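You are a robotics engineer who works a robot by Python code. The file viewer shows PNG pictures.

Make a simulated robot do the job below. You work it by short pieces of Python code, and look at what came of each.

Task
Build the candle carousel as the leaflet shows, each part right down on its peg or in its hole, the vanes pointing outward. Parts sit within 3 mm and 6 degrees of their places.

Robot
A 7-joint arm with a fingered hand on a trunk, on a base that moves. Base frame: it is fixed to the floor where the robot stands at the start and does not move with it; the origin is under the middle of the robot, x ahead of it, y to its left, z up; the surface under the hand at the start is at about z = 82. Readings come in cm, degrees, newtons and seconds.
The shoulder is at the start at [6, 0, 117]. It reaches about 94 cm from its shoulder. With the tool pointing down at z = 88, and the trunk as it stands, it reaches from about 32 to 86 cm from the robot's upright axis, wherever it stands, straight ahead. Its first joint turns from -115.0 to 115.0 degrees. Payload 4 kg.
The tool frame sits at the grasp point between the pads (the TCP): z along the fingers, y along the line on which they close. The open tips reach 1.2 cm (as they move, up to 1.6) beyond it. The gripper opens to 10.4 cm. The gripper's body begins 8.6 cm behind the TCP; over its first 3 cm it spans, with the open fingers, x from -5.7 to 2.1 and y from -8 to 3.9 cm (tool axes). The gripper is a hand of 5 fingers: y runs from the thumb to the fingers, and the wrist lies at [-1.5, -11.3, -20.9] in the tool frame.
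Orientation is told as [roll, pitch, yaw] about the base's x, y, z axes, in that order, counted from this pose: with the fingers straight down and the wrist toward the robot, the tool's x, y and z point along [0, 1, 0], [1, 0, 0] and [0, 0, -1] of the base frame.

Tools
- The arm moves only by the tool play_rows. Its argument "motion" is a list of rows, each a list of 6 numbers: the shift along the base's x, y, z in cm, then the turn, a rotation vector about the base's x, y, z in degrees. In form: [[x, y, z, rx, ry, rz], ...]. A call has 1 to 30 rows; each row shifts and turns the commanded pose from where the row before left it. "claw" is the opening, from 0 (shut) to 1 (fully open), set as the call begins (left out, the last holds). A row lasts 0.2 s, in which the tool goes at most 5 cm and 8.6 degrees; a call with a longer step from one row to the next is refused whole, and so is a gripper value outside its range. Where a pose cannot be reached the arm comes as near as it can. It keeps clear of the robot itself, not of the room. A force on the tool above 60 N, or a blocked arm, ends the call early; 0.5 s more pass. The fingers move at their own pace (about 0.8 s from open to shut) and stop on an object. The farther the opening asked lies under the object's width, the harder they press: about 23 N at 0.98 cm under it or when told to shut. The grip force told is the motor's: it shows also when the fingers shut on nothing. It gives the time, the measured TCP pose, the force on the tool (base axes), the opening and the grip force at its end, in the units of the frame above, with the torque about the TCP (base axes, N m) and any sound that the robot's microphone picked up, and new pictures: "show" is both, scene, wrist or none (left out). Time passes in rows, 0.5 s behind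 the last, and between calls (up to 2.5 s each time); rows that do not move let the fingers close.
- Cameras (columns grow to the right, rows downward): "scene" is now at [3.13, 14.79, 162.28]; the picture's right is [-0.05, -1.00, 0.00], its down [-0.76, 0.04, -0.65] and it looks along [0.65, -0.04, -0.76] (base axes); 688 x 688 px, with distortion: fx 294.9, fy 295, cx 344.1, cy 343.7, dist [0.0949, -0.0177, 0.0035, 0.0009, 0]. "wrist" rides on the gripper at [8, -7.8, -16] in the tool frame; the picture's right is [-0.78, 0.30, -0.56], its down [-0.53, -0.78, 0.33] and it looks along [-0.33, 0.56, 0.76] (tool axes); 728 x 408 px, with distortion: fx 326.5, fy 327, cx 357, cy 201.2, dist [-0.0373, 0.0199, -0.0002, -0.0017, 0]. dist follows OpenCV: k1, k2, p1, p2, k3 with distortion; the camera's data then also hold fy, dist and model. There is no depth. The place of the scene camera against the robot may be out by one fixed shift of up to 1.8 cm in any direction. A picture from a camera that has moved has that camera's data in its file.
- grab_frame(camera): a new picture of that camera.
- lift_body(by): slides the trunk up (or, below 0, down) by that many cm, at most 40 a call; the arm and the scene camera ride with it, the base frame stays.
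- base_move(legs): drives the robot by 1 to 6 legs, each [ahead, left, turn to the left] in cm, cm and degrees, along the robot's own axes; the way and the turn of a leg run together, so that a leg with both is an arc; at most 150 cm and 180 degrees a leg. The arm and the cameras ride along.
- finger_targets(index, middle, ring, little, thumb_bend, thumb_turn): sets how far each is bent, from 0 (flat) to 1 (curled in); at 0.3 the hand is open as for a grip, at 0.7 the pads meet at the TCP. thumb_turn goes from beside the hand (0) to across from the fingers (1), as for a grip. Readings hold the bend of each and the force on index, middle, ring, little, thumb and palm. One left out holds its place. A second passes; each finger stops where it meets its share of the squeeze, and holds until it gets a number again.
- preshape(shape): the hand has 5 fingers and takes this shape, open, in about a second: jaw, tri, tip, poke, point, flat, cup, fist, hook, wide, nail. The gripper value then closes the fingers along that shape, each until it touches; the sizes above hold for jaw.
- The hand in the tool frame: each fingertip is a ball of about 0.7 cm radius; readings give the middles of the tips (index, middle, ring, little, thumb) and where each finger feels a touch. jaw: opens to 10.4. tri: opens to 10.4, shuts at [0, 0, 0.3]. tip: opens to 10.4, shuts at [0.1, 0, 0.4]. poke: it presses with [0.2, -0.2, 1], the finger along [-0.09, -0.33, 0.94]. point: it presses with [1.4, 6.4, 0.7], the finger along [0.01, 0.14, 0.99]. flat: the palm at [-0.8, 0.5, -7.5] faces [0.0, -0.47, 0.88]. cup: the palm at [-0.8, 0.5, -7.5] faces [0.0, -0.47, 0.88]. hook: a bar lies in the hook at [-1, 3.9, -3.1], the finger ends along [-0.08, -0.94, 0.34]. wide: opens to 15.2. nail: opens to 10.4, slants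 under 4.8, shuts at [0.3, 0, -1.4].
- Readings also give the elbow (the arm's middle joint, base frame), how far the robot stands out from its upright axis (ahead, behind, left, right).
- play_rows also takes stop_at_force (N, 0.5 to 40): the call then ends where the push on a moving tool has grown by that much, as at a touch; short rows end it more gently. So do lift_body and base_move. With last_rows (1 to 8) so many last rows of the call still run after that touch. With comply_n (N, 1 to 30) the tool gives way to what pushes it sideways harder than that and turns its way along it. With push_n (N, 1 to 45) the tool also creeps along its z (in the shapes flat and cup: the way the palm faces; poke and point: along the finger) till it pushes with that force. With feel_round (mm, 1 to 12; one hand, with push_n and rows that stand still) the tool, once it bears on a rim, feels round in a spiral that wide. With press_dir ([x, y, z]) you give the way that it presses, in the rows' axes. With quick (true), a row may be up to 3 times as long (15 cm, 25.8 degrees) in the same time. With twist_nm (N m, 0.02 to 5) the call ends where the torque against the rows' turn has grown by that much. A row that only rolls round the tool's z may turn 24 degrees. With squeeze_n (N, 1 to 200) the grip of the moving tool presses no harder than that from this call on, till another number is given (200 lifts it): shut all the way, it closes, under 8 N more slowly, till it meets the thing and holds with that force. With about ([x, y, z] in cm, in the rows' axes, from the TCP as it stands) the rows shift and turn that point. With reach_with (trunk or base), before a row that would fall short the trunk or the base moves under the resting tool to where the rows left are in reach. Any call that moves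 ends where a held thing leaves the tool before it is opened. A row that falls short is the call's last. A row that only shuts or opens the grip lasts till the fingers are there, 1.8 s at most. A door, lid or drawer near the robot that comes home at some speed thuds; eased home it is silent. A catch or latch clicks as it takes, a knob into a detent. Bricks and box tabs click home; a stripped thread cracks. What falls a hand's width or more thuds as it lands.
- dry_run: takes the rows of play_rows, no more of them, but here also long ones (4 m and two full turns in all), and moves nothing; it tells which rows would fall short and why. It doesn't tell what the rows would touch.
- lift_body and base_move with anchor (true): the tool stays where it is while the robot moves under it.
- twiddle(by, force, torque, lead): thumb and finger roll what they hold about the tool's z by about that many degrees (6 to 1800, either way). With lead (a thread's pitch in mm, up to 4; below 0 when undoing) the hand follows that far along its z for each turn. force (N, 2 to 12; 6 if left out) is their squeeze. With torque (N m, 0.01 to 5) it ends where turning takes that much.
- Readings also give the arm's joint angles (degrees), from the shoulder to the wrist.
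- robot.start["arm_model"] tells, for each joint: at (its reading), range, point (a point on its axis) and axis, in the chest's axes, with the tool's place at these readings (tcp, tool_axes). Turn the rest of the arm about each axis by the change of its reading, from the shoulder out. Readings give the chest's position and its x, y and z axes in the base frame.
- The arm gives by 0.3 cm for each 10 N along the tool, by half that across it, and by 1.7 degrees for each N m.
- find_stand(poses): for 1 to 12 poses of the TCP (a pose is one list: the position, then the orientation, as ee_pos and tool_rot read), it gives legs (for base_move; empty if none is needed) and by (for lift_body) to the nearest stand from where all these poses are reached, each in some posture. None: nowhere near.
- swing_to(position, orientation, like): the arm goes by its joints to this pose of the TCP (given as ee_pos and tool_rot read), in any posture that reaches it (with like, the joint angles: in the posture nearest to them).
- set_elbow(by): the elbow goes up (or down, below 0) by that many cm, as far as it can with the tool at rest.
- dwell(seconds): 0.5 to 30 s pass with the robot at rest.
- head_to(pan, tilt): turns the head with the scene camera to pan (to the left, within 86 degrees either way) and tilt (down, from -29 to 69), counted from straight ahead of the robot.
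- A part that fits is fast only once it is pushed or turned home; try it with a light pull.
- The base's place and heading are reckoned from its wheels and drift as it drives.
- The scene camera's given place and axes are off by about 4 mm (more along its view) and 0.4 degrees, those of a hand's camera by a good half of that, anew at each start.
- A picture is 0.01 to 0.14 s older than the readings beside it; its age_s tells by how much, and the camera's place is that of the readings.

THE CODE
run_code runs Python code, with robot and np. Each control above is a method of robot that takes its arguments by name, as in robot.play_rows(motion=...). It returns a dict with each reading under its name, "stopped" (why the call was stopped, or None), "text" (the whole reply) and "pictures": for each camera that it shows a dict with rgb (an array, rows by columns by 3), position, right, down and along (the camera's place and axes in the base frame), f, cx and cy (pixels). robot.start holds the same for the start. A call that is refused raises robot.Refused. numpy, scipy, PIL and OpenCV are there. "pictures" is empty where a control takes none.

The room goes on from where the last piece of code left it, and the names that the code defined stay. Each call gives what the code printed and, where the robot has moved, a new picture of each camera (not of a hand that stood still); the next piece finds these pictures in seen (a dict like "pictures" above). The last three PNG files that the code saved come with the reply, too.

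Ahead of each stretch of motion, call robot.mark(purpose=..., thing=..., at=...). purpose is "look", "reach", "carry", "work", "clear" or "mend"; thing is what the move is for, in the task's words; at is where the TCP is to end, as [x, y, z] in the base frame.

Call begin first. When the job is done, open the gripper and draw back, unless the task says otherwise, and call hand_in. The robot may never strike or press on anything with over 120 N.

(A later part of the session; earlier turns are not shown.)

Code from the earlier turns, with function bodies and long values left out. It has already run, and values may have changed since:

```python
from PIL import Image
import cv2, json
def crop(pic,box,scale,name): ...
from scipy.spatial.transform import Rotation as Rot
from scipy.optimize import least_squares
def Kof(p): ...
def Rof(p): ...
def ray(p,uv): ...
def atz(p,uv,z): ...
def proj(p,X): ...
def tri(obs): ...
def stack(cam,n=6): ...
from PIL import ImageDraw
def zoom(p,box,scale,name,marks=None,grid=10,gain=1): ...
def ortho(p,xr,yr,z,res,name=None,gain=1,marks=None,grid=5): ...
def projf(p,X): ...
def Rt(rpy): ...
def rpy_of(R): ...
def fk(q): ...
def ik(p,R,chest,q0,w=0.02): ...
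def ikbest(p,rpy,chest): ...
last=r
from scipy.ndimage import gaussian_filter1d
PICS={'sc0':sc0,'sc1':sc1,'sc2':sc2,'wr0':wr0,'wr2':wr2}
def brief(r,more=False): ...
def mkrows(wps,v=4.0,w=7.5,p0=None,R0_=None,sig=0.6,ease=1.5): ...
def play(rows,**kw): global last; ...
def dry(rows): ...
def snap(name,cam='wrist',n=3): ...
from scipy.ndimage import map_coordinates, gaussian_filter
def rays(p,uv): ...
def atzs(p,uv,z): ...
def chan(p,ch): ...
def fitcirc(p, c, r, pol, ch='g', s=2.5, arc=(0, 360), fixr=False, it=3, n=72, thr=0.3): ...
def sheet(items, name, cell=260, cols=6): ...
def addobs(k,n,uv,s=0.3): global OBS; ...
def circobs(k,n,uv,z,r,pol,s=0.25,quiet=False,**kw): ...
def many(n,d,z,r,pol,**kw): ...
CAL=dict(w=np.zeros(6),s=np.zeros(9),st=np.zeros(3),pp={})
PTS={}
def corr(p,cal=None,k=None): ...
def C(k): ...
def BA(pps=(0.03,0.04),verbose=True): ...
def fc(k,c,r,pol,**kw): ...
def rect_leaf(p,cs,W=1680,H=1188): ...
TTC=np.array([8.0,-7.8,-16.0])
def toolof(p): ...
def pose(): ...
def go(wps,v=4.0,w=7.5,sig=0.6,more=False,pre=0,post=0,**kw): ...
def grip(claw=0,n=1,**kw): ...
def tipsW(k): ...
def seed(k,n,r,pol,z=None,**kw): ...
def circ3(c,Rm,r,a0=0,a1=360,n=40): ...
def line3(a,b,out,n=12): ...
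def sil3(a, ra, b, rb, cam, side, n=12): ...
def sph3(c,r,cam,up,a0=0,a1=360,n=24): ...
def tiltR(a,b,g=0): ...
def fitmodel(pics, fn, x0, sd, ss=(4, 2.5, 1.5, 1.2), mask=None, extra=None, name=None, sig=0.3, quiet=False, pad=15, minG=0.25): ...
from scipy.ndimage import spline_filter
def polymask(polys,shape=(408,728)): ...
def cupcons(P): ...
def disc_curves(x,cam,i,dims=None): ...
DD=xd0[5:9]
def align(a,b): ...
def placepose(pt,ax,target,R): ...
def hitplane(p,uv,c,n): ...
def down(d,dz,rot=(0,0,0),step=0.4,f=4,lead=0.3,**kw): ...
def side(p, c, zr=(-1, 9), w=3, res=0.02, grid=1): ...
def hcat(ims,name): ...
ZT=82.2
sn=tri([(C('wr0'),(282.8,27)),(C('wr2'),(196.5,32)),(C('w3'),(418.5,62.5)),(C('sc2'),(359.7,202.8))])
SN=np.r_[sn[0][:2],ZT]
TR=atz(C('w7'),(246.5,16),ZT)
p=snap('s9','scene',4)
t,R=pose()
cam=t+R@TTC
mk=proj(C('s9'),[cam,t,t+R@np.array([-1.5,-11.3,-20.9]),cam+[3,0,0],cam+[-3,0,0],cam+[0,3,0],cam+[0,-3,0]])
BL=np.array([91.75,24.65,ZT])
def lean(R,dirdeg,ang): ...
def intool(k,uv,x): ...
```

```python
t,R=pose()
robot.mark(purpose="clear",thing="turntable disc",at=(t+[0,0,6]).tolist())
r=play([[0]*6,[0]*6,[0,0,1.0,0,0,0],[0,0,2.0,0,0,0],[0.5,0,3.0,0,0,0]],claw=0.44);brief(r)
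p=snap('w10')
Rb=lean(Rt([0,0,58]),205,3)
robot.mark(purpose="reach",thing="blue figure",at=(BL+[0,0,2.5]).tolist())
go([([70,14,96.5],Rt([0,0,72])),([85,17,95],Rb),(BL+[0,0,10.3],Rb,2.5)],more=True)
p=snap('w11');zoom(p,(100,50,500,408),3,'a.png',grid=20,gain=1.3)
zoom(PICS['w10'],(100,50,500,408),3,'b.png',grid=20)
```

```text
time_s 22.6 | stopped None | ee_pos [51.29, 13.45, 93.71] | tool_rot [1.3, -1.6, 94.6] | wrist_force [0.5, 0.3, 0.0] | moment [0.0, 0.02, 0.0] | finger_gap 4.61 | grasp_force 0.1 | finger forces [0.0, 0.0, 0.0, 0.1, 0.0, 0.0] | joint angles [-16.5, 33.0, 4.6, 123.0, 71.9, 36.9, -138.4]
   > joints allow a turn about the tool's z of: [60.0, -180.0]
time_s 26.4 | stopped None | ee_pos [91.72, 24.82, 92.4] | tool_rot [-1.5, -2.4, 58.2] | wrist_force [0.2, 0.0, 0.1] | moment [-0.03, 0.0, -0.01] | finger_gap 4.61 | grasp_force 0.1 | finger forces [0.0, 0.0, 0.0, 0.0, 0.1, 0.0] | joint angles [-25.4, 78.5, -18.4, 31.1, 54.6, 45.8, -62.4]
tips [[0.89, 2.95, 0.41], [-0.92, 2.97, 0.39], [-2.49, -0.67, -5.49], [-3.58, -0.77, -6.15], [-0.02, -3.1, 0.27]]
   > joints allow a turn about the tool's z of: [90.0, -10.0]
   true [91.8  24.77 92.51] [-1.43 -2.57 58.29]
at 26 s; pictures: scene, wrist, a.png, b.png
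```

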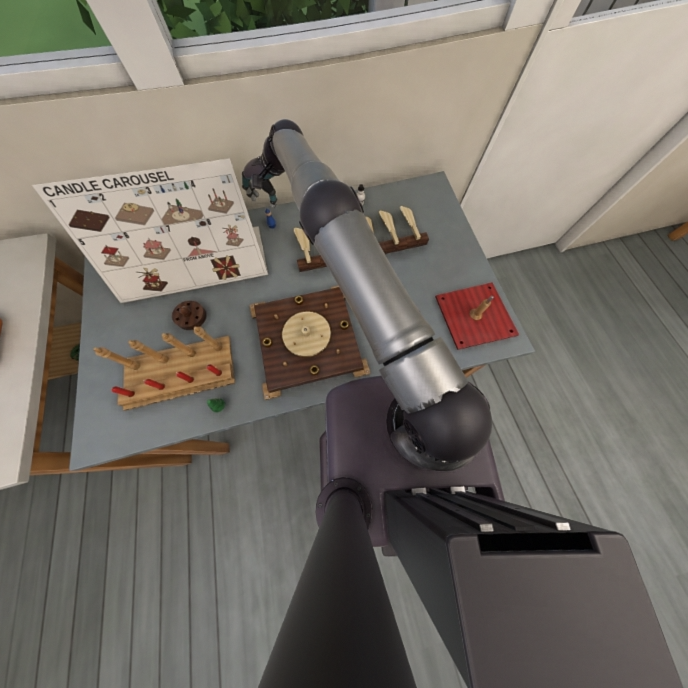

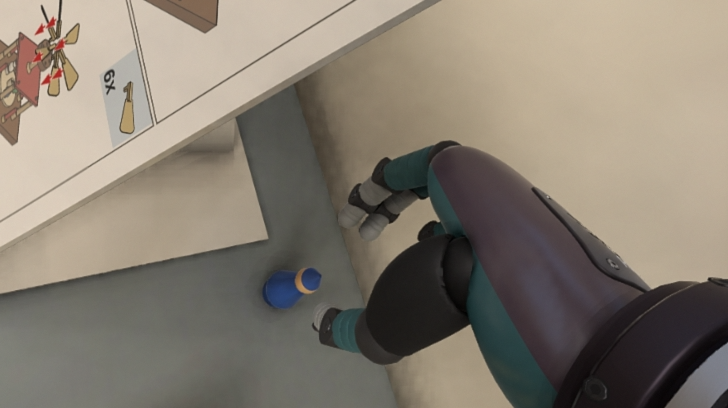

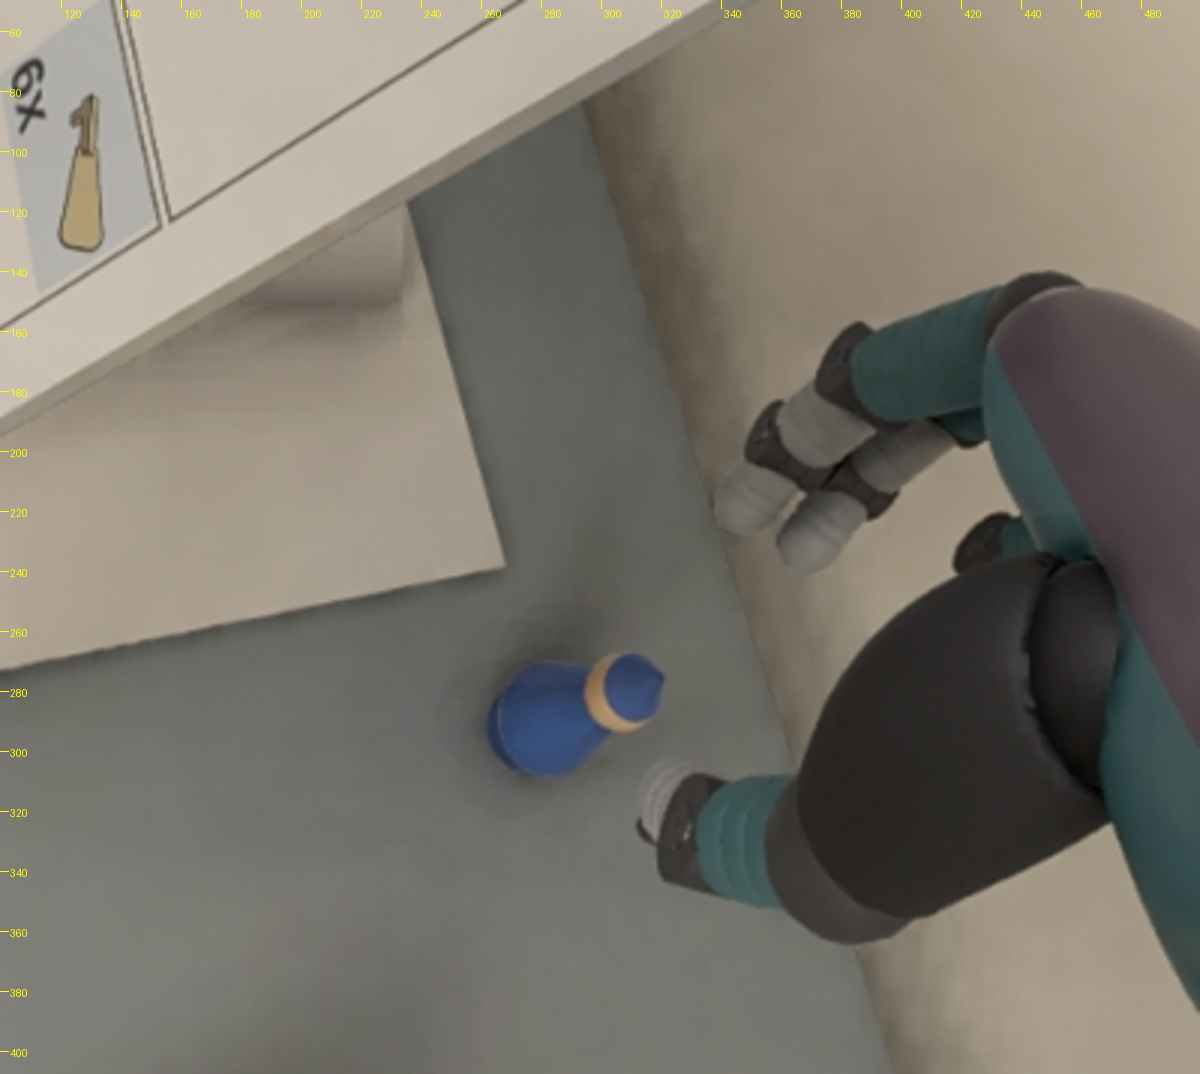

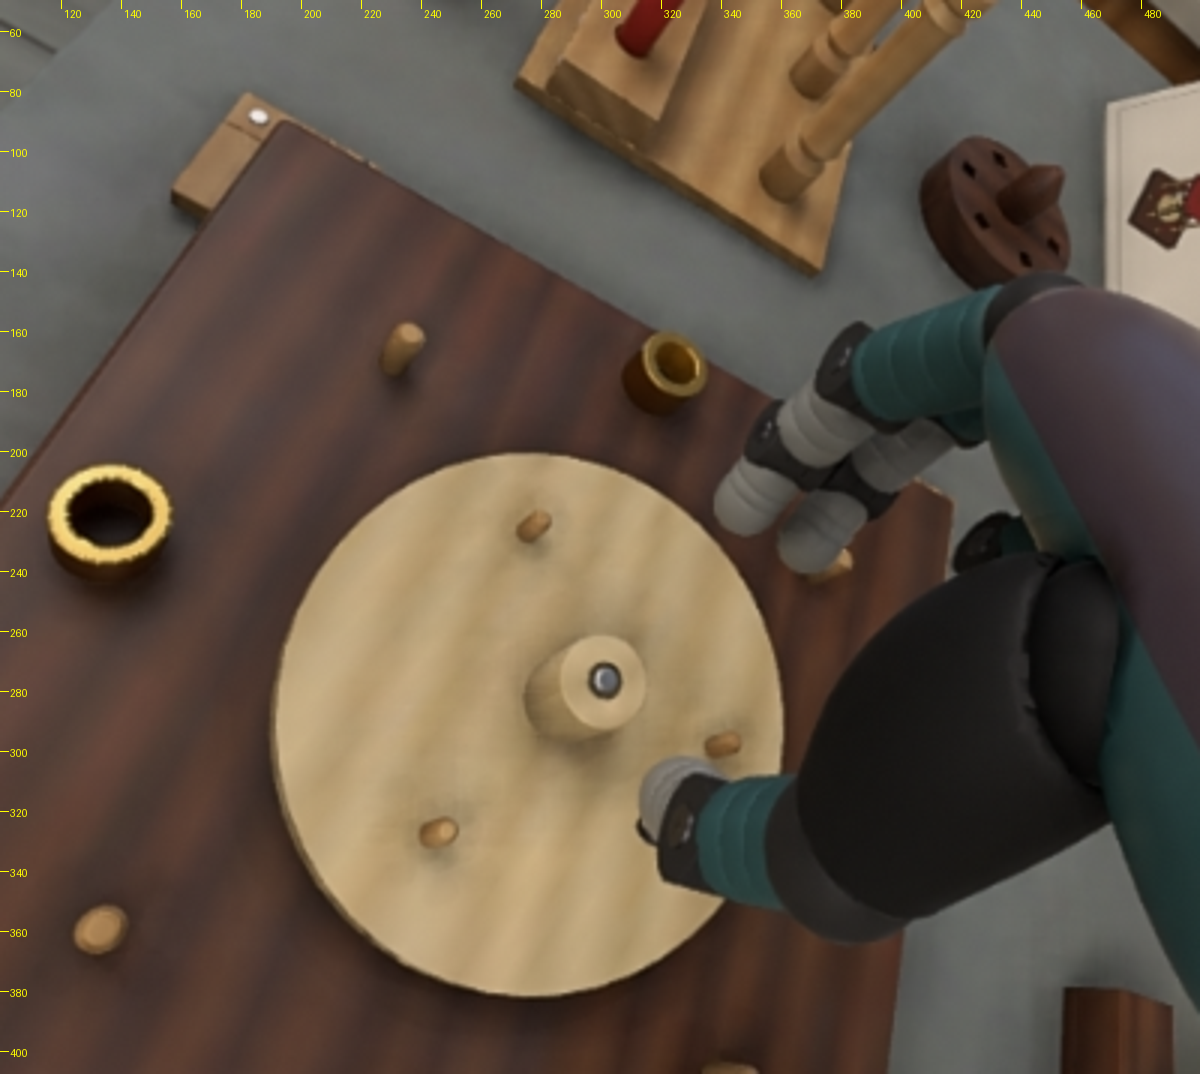

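```python
def visible(P,cam,c,Rm,prof,eps=0.03):
    # prof: rows of (z,r) of a body of revolution
    v=cam-P;v/=np.linalg.norm(v,axis=1)[:,None];s=np.arange(0.12,14,0.06)
    Q=(P[:,None]+s[None,:,None]*v[:,None]-c)@Rm;rr=np.interp(Q[...,2],prof[:,0],prof[:,1],left=0,right=0)
    return ~(np.hypot(Q[...,0],Q[...,1])<rr-eps).any(1)
def fitmodel(pics,fn,x0,sd,ss=(4,2.5,1.5,1.2),mask=None,extra=None,name=None,sig=0.3,quiet=False,pad=15,minG=0.25,vis=None,xs=None):
    x=np.array(x0 if xs is None else xs,float);x0=np.array(x0,float);sd=np.array(sd,float)
    ims=[{} for p in pics]
    for s in ss:
        data=[]
        for i,p in enumerate(pics):
            d=[];cam=np.array(p['position'])
            for (P,T,O),pol,ch in fn(x,cam,i):
                u=projf(p,P);t=projf(p,P+0.01*T)-u;t/=np.linalg.norm(t,axis=1)[:,None]+1e-12;N=np.c_[t[:,1],-t[:,0]]
                N*=np.where((N*(projf(p,P+0.01*O)-u)).sum(1)>=0,1,-1)[:,None]
                s_=min(s,2) if p['cam']=='scene' else s
                ts=np.arange(-s_-0.8,s_+0.81,0.1);S=u[:,None]+ts[None,:,None]*N[:,None]
                def prof(c):
                    if c not in ims[i]:
                        I=p['rgb'][...,c].astype(float) if isinstance(c,int) else chan(p,c)
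                        ims[i][c]=spline_filter(I,mode='nearest')
                    V=sum(map_coordinates(ims[i][c],[S[...,1]+k*t[:,1:],S[...,0]+k*t[:,:1]],order=3,mode='nearest',prefilter=False) for k in(-0.7,0,0.7))/3
                    return gaussian_filter1d(V,5,axis=1,order=1,mode='nearest')[:,8:-8]*10
                G=pol*prof(ch) if pol else np.sqrt(sum(prof(c)**2 for c in range(3))/3)
                tt=ts[8:-8];j=G.argmax(1);g=G.max(1);H,W=p['rgb'].shape[:2]
                ok=(j>0)&(j<len(tt)-1)&(g>max(1.0,minG*np.percentile(g,75)))&(u[:,0]>3)&(u[:,1]>3)&(u[:,0]<W-4)&(u[:,1]<H-4)
                if mask is not None and mask[i] is not None: ok&=~mask[i][np.clip(u[:,1].round().astype(int),0,H-1),np.clip(u[:,0].round().astype(int),0,W-1)]
                if vis is not None: ok&=vis(x,cam,P,i)
                d.append((u+tt[j][:,None]*N,N,ok))
            data.append(d)
        cat=[[np.concatenate([d[k] for d in dd]) for k in range(3)] for dd in data]
        def f(y):
            r=[]
            for i,p in enumerate(pics):
                P=np.concatenate([c[0][0] for c in fn(y,np.array(p['position']),i)]);e,N,ok=cat[i]
                r.append(((projf(p,P[ok])-e[ok])*N[ok]).sum(1)*(0.6 if p['cam']=='scene' else 1))
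            r=np.concatenate(r);c=max(0.35,s/5);r=np.sign(r)*c*np.sqrt(np.log1p((r/c)**2))/sig/2
            return np.r_[r,(y-x0)/sd,extra(y) if extra else []]
        o=least_squares(f,x,x_scale=sd,max_nfev=20);x=o.x
    er=np.sqrt(np.diag(np.linalg.pinv(o.jac.T@o.jac)));n=sum(d[2].sum() for dd in data for d in dd)
    if not quiet: print('fit',np.round(x,2).tolist(),'\n  +-',np.round(er,2).tolist(),'n',n,'med %.2f'%(np.median(np.abs(o.fun[:n]))*sig*2))
    if name:
        W=[]
        for i,p in enumerate(pics):
            U=np.concatenate([projf(p,c[0][0])[d[2]] for c,d in zip(fn(x,np.array(p['position']),i),data[i])])
            if len(U)==0: continue
            c=(U.min(0)+U.max(0))/2;h=(U.max(0)-U.min(0)).max()/2+pad;W.append((p,c,h,U,str(i)))
        sheet(W,name,cell=700 if len(W)<=2 else 520 if len(W)==3 else 400,cols=4)
    return x
class Rev:
    # parts(d) -> list of ('f',z0,r0,z1,r1[,rim0,rim1]) or ('s',z,r)
    def __init__(s,parts,d,pol=0,ch='g'): s.parts=parts;s.d=np.array(d,float);s.pol=pol;s.ch=ch
    def dims(s,x): return x[5:] if len(x)>5 else s.d
    def prof(s,d):
        z=np.arange(-0.02,16,0.02);r=np.zeros_like(z)
        for q in s.parts(d):
            if q[0]=='f': r=np.maximum(r,np.where((z>=q[1])&(z<=q[3]),q[2]+(q[4]-q[2])*(z-q[1])/(q[3]-q[1]),0))
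            else: r=np.maximum(r,np.sqrt(np.maximum(q[2]**2-(z-q[1])**2,0)))
        return np.c_[z,r]
    def fn(s,x,cam,i):
        Rm=tiltR(x[3],x[4]);c=x[:3];ax=Rm[:,2];v=Rm.T@(cam-c);az=np.degrees(np.arctan2(v[1],v[0]));out=[]
        for q,q0 in zip(s.parts(s.dims(x)),s.parts(s.d)):
            if q[0]=='f':
                n=int(np.clip((q0[3]-q0[1])*5,0,30))
                if n>=2:
                    for sd_ in(1,-1): out.append((sil3(c+q[1]*ax,q[2],c+q[3]*ax,q[4],cam,sd_,n),s.pol,s.ch))
                if len(q)>5 and q[5]: out.append((circ3(c+q[1]*ax,Rm,q[2],az-q[5],az+q[5],int(q[5]/5)),s.pol,s.ch))
                if len(q)>6 and q[6]: out.append((circ3(c+q[3]*ax,Rm,q[4],az+180-q[6],az+180+q[6],int(q[6]/7)),s.pol,s.ch))
            else: out.append((sph3(c+q[1]*ax,q[2],cam,ax,n=40),s.pol,s.ch))
        return out
    def vis(s,x,cam,P,i): return visible(P,cam,x[:3],tiltR(x[3],x[4]),s.prof(s.dims(x)))
    def fit(s,pics,x0,sd,dsd=None,**kw):
        if dsd is None: return fitmodel(pics,s.fn,x0,sd,vis=s.vis,**kw)
        x=fitmodel(pics,s.fn,np.r_[x0,s.d],np.r_[sd,dsd],vis=s.vis,**kw);s.d=x[5:];return x[:5]
blue=Rev(lambda d:[('f',0,d[0],d[1],d[0],80),('f',d[1],d[2],d[3],d[4],100),('s',d[5],d[6]),('f',d[7],d[8],d[9],0.02,120)],[1.25,1.3,1.45,4.5,0.65,5.2,0.95,5.8,0.8,7.2])
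xb=blue.fit([C('w11'),C('sc2'),C('sc1')],BL.tolist()+[0,0],[.4,.4,.03,.01,.01],dsd=[.1,.3,.1,.01,.2,.3,.1,.3,.1,.4],name='a.png',pad=8)
zoom(PICS['w11'],(250,250,335,320),12,'b.png',gain=1.5)
```

```text
fit [92.02, 24.75, 82.19, -0.0, -0.0, 1.25, 1.16, 1.44, 4.5, 0.64, 5.17, 0.88, 5.66, 0.75, 7.02] 
  +- [0.03, 0.01, 0.03, 0.01, 0.01, 0.03, 0.08, 0.01, 0.01, 0.04, 0.07, 0.01, 0.06, 0.01, 0.07] n 392 med 0.12
at 26 s; pictures: a.png, b.png
```

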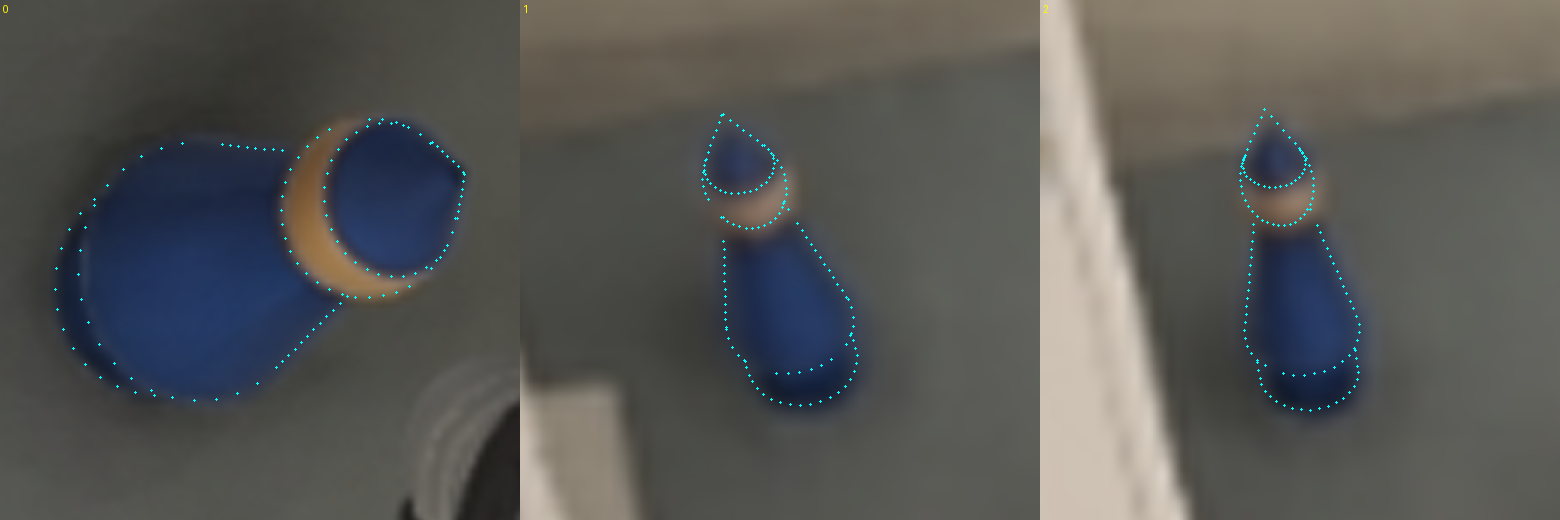

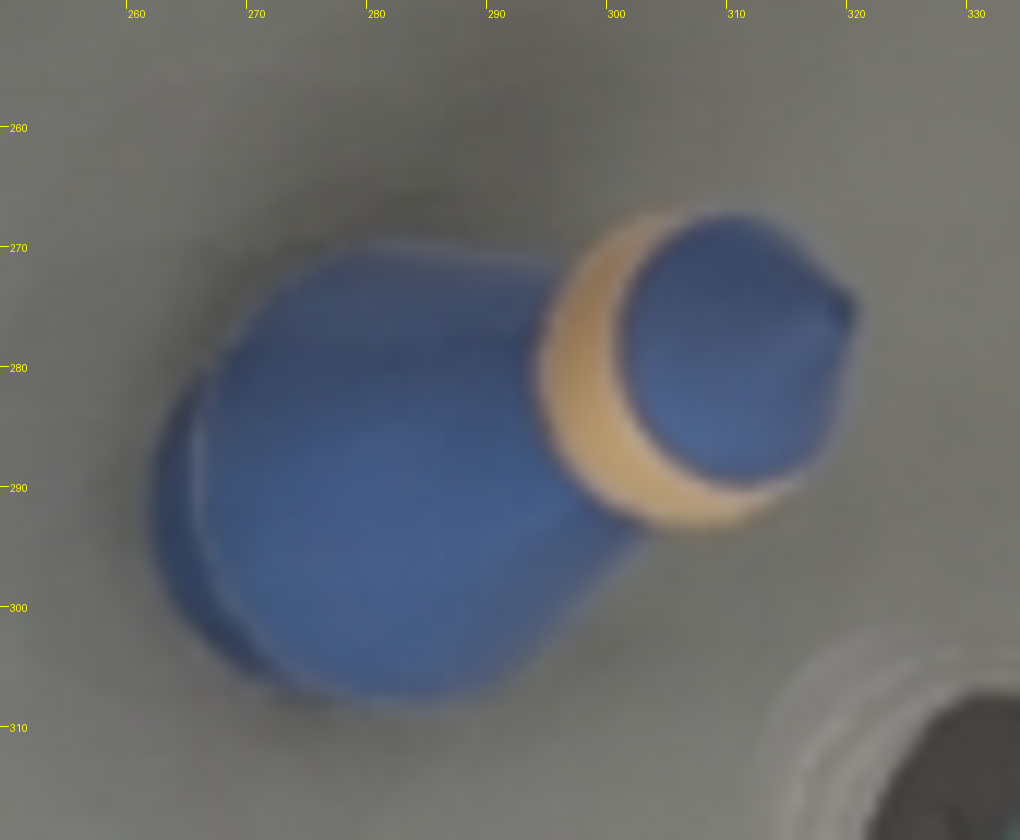

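```python
gp=xb[:3]+[0,0,2.3];tg=gp-Rb@[0,0.11,0.35]
go([(tg+[0,0,4],Rb,2.5),(tg,Rb,1.5)])
p=snap('w12')
xb=blue.fit([C('w11'),C('w12'),C('sc2')],xb,[.3,.3,.03,.01,.01],dsd=[.1,.3,.1,.01,.2,.3,.1,.3,.1,.4],name='a.png',pad=25)
t,R=toolof(p);print(R.T@(xb[:3]+[0,0,2.3]-t))
```

```text
time_s 29.1 | stopped None | ee_pos [91.78, 24.73, 85.01] | tool_rot [-1.9, -2.7, 58.2] | wrist_force [0.0, -1.9, -0.6] | moment [-0.01, 0.02, 0.0] | finger_gap 4.61 | grasp_force 0.1 | finger forces [0.0, 0.0, 0.1, 0.0, 0.0, 0.1] | joint angles [-24.1, 87.5, -16.0, 25.3, 54.6, 41.7, -64.5]
   > joints allow a turn about the tool's z of: [80.0, -10.0]
   true [91.78 24.72 84.81] [-1.81 -2.67 58.33]
fit [92.32, 24.82, 82.17, -0.0, -0.0, 1.27, 0.55, 1.48, 4.5, 0.56, 4.64, 0.9, 5.16, 0.78, 6.56] 
  +- [0.03, 0.01, 0.03, 0.01, 0.01, 0.03, 0.06, 0.01, 0.01, 0.02, 0.05, 0.01, 0.04, 0.01, 0.05] n 340 med 0.18
[-0.4   0.34  0.37]
at 29 s; pictures: scene, wrist, a.png
```

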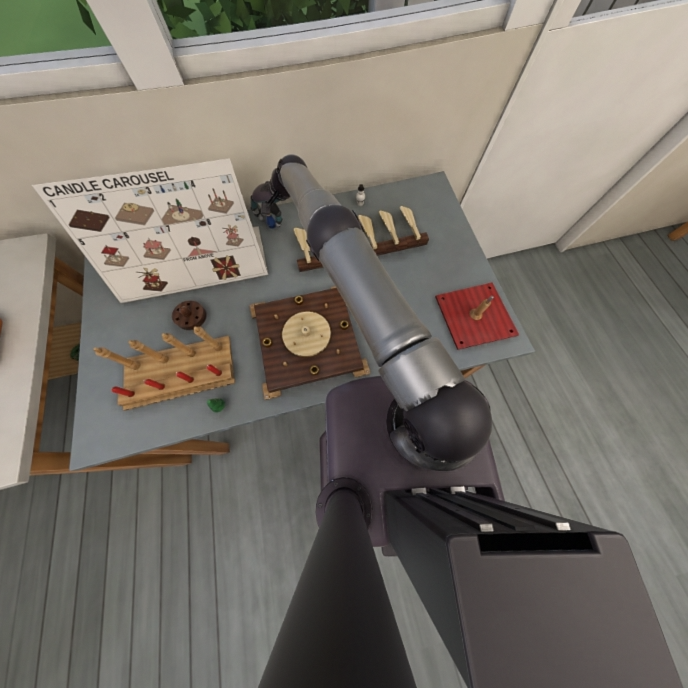

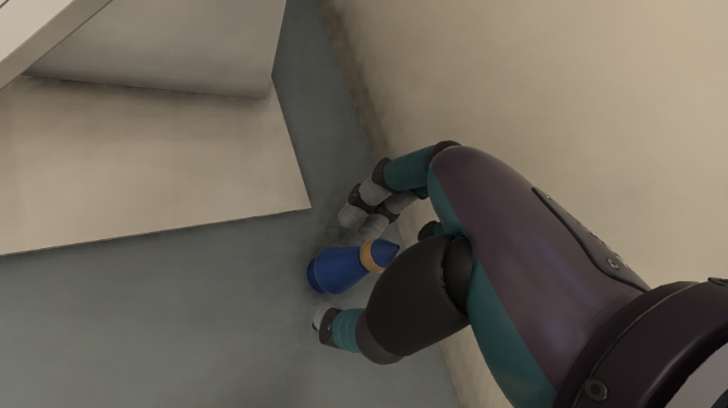

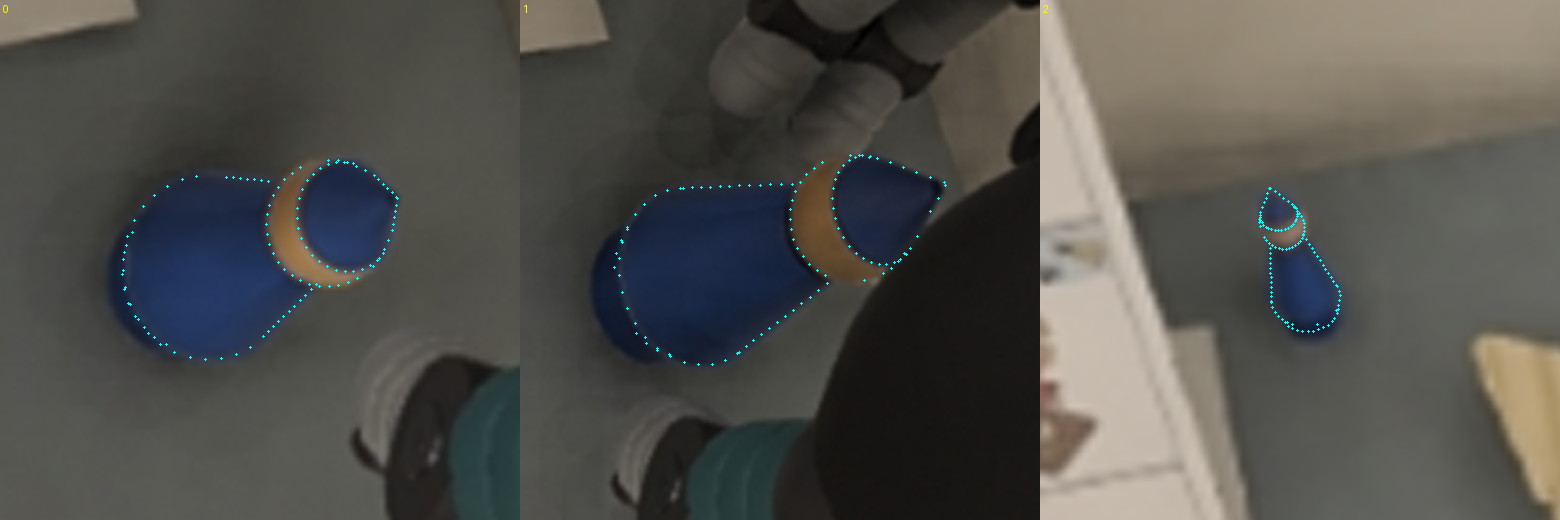

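```python
blue.d=np.array([1.25,1.2,1.46,4.5,0.64,5.2,0.9,5.7,0.77,7.05])
xb=blue.fit([C('w11'),C('w12'),C('sc2'),C('sc1')],[92.25,24.8,81.7,0,0],[.3,.3,.3,.01,.01],dsd=[.05,.2,.1,.01,.2,.3,.1,.3,.1,.4],name='a.png',pad=12,ss=(2.5,1.5,1.2))
print(R.T@(xb[:3]+[0,0,2.7]-t))
for k,uv in (('w11',(268,238.3)),('w12',(311,209.5))): print(atz(C(k),uv,82.0))
print(tri([(C('w11'),(268,238.3)),(C('w12'),(311,209.3)),(C('sc2'),(258.2,226.5))]))
```

```text
fit [92.32, 24.81, 81.46, -0.0, -0.0, 1.26, 1.23, 1.48, 4.5, 0.73, 5.35, 0.9, 5.87, 0.78, 7.27] 
  +- [0.03, 0.01, 0.08, 0.01, 0.01, 0.02, 0.07, 0.01, 0.01, 0.02, 0.07, 0.01, 0.07, 0.01, 0.08] n 497 med 0.20
[-0.39  0.33  0.68]
[91.75 29.25 82.  ]
[91.62 29.07 82.  ]
(array([91.89, 29.25, 81.63]), [array([-0.1,  1.2]), array([ 0.4, -0.2]), array([-0.3,  0. ])])
at 29 s; pictures: a.png
```

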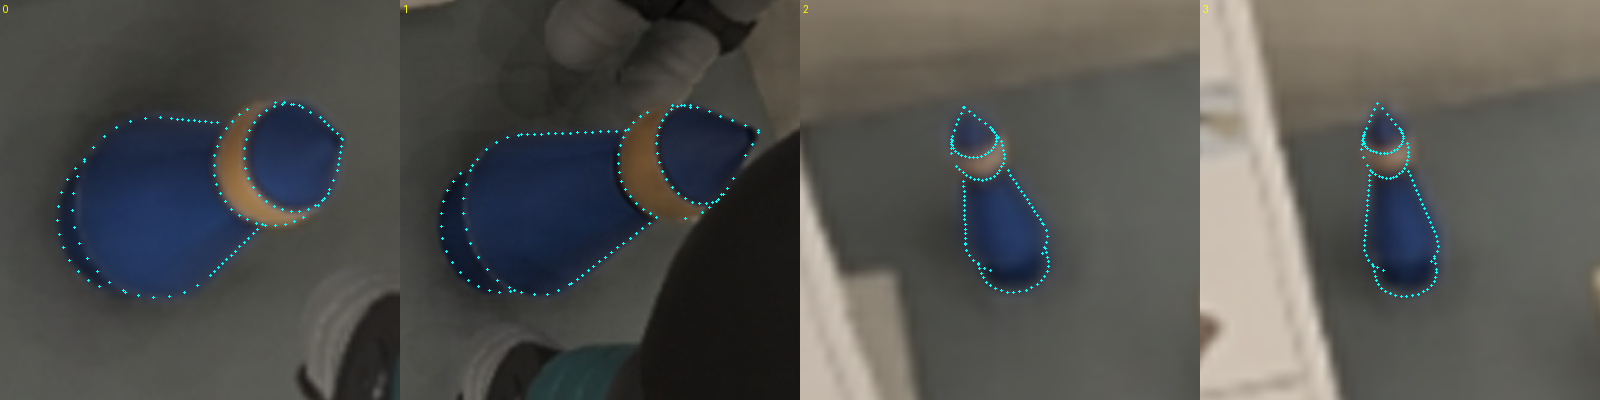

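```python
ZT=81.7
xb=blue.fit([C('w12')],[92.25,24.8,81.65,0,0],[.3,.3,.01,.01,.01],dsd=[.05,.1,.1,.01,.2,.2,.1,.2,.1,.2],ss=(2.5,1.5,1.2))
def nudge(d,rot=(0,0,0),**kw):
    t0,_=pose();r=play([[*map(float,d),*map(float,rot)]],**kw);t,R=pose();print('nudge asked',np.array(d),'moved',t-t0,rpy_of(R),r['wrist_force']);return r
t,R=pose();d=xb[:3]+[0,0,2.5]-R@[0,0.11,0.35]-t
nudge(d)
grip(0,squeeze_n=10)
p=snap('w13');zoom(p,(280,190,420,330),7,'a.png',gain=1.5)
```

```text
fit [92.14, 24.77, 81.65, -0.0, -0.0, 1.26, 1.28, 1.48, 4.5, 0.73, 5.35, 0.89, 5.87, 0.78, 7.24] 
  +- [0.04, 0.01, 0.01, 0.01, 0.01, 0.03, 0.05, 0.01, 0.01, 0.02, 0.04, 0.01, 0.04, 0.01, 0.05] n 124 med 0.13
nudge asked [ 0.28 -0.05 -0.32] moved [ 0.37 -0.14 -0.32] [-1.88 -2.58 58.35] [0.6, -0.2, -0.6]
time_s 31.8 | stopped None | ee_pos [92.02, 24.62, 84.54] | tool_rot [-1.8, -2.6, 58.3] | wrist_force [-0.3, 0.4, 0.4] | moment [0.01, -0.01, 0.01] | finger_gap 1.86 | grasp_force 7.5 | finger forces [3.3, 2.6, 0.0, 0.0, 5.8, 0.1] | joint angles [-23.8, 88.7, -16.3, 23.2, 54.3, 42.2, -63.6]
tips [[0.83, 1.66, 0.47], [-0.9, 1.47, 0.39], [-2.49, -0.7, -6.08], [-3.62, -0.75, -6.66], [0.02, -1.72, 0.27]]
   > mean force: [0.04, -0.14, 0.39]
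   > touch: [[0.7, 1.19, 0.55], [-0.65, 1.08, 0.65], -, -, [0.02, -1.24, 0.48]]
   > joints allow a turn about the tool's z of: [80.0, 0.0]
   true [92.15 24.6  84.51] [-1.86 -2.62 58.33]
at 32 s; pictures: scene, wrist, a.png
```

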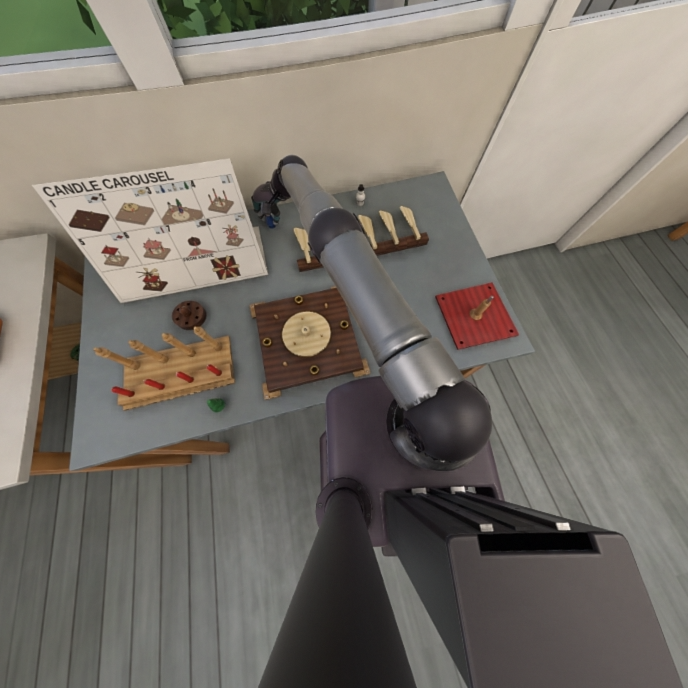

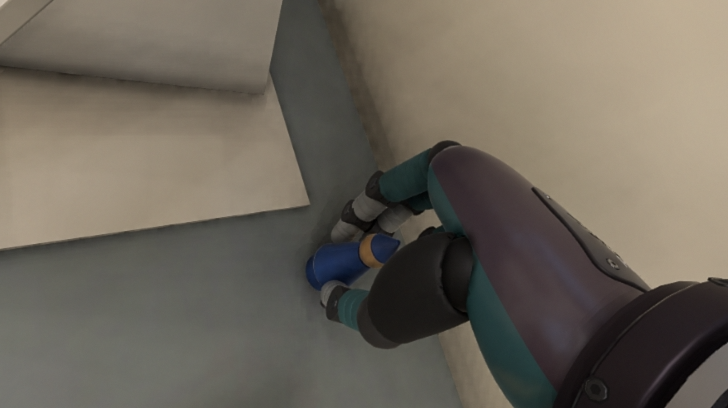

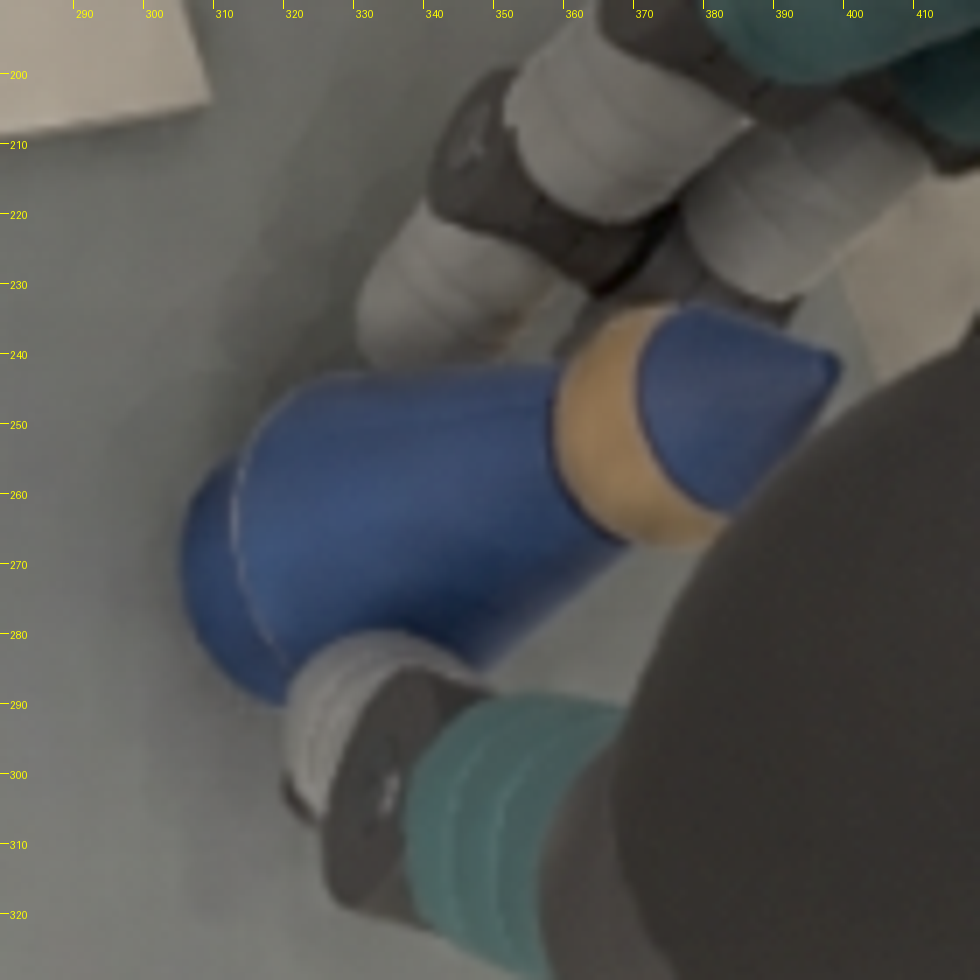

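```python
its=[]
for n in ('cN','cL'): seed('w10',n,0.74,1,s=0.4)
addobs('w10','pNR',(134,359.3),0.6);addobs('w10','pNL',(235.7,160.7),0.6);its=[]
_=BA(verbose=False);print(PTS['pin'],CAL['pp']['w10'])
def pegcurves(b,r,h,cam,pol=0,ch='g',ct=0.07):
    z=np.array([0,0,1.]);v=cam-b;az=np.degrees(np.arctan2(v[1],v[0]));I=np.eye(3)
    return [(sil3(b,r,b+(h-ct)*z,r,cam,1,4),pol,ch),(sil3(b,r,b+(h-ct)*z,r,cam,-1,4),pol,ch),(circ3(b,I,r,az-70,az+70,7),pol,ch),(circ3(b+(h-ct)*z,I,r,az+110,az+250,7),pol,ch)]
DP=[4.4,0.27,1.0]
def dpeg(x,k,dp=None):
    a=np.radians(x[5]+120*k);return x[:3]+tiltR(x[3],x[4])@np.array([(dp or DP)[0]*np.cos(a),(dp or DP)[0]*np.sin(a),-DD[2]])
def discfull(x,cam,i,pegs=(0,1,2),hole=True):
    dp=list(x[6:9]) if len(x)>6 else DP
    out=disc_curves(x,cam,i,DD)
    if not hole: out=out[1:]
    for k in pegs: out+=pegcurves(dpeg(x,k,dp),dp[1],dp[2],cam,1,'b')
    return out
hm_open=polymask([[(340,150),(728,100),(728,408),(330,408),(308,330),(312,300),(365,300),(385,250),(355,240),(335,228)]])
xD=fitmodel([C('w10')],discfull,[50.78,13.42,88.55,0,0,11,*DP],[.15,.15,.15,1,1,3,.1,.05,.2],mask=[hm_open],ss=(3,2,1.2,1),name='a.png');DP=list(xD[6:9]);xD=xD[:6]
print([dpeg(xD,k) for k in range(3)])
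t,R=pose()
xb2=blue.fit([C('w13')],xb,[.15,.15,.1,3,3],name='b.png',mask=[polymask([[(320,300),(322,284),(334,277),(350,284),(372,288),(380,265),(400,240),(450,240),(450,350),(320,350)]])])
pt=R.T@(xb2[:3]-t);ax=R.T@tiltR(*xb2[3:5])[:,2];print(pt,ax)
tgt=dpeg(xD,2)
tg,Rg=placepose(pt,ax,tgt+[0,0,DP[2]+2.7],70)
robot.mark(purpose="carry",thing="blue figure onto its peg on the disc",at=(tg-[0,0,DP[2]+2.7]).tolist())
go([(t+[-0.2,-0.2,7],R,3),([84,17,95.5],R),([60,11,96],Rg),(tg+[0.5,0,2.5],Rg),(tg,Rg,1.5)],more=True)
p=snap('w14');zoom(p,(130,130,450,408),4,'c.png',gain=1.2)
```

```text
w10 cN [40.02 11.03 86.23] r 0.767 rms 0.14 n 72
w10 cL [48.63 23.67 86.24] r 0.712 rms 0.12 n 72
cost 30.2 nres 280 npar 147
w [ 0.16 -0.1   0.41  0.05  0.13 -0.21] +- [0.14 0.09 0.18 0.1  0.08 0.08]
s [ 0.06 -0.01 -0.25 -0.27 -0.07  0.38  0.96 -0.35  0.7 ] st [ 0.12 -0.19 -0.03]
[50.81 13.44 88.36] [-0.04  0.02  0.01  0.02  0.03  0.  ]
fit [50.79, 13.35, 88.52, 0.01, -0.02, 14.07, 4.37, 0.29, 1.05] 
  +- [0.01, 0.01, 0.02, 0.15, 0.17, 0.12, 0.01, 0.01, 0.04] n 187 med 0.10
[array([55.03, 14.41, 86.14]), array([47.76, 16.49, 86.14]), array([49.59,  9.16, 86.14])]
fit [92.23, 24.77, 81.74, -0.46, -0.17] 
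  +- [0.04, 0.02, 0.06, 0.21, 0.27] n 96 med 0.18
[0.11 0.06 2.77] [-0.03  0.05 -1.  ]
time_s 36.6 | stopped None | ee_pos [49.62, 8.84, 92.79] | tool_rot [-1.5, -2.8, 69.6] | wrist_force [0.3, 0.0, 0.3] | moment [-0.01, -0.01, -0.01] | finger_gap 1.73 | grasp_force 10.0 | finger forces [4.1, 5.1, 0.0, 0.0, 8.4, 0.0] | joint angles [-14.0, 29.6, 3.1, 139.0, 116.9, 32.4, -167.6]
tips [[0.94, 1.58, 0.35], [-0.76, 1.42, 0.46], [-2.46, -0.54, -6.56], [-3.73, -0.61, -6.99], [0.02, -1.72, 0.27]]
   > touch: [[0.72, 1.1, 0.49], [-0.5, 1.15, 0.91], -, -, [-0.08, -1.33, 0.49]]
   > joints allow a turn about the tool's z of: [30.0, -210.0]
   true [49.64  8.91 92.64] [-1.6  -2.81 69.57]
at 37 s; pictures: scene, wrist, a.png, b.png, c.png
```

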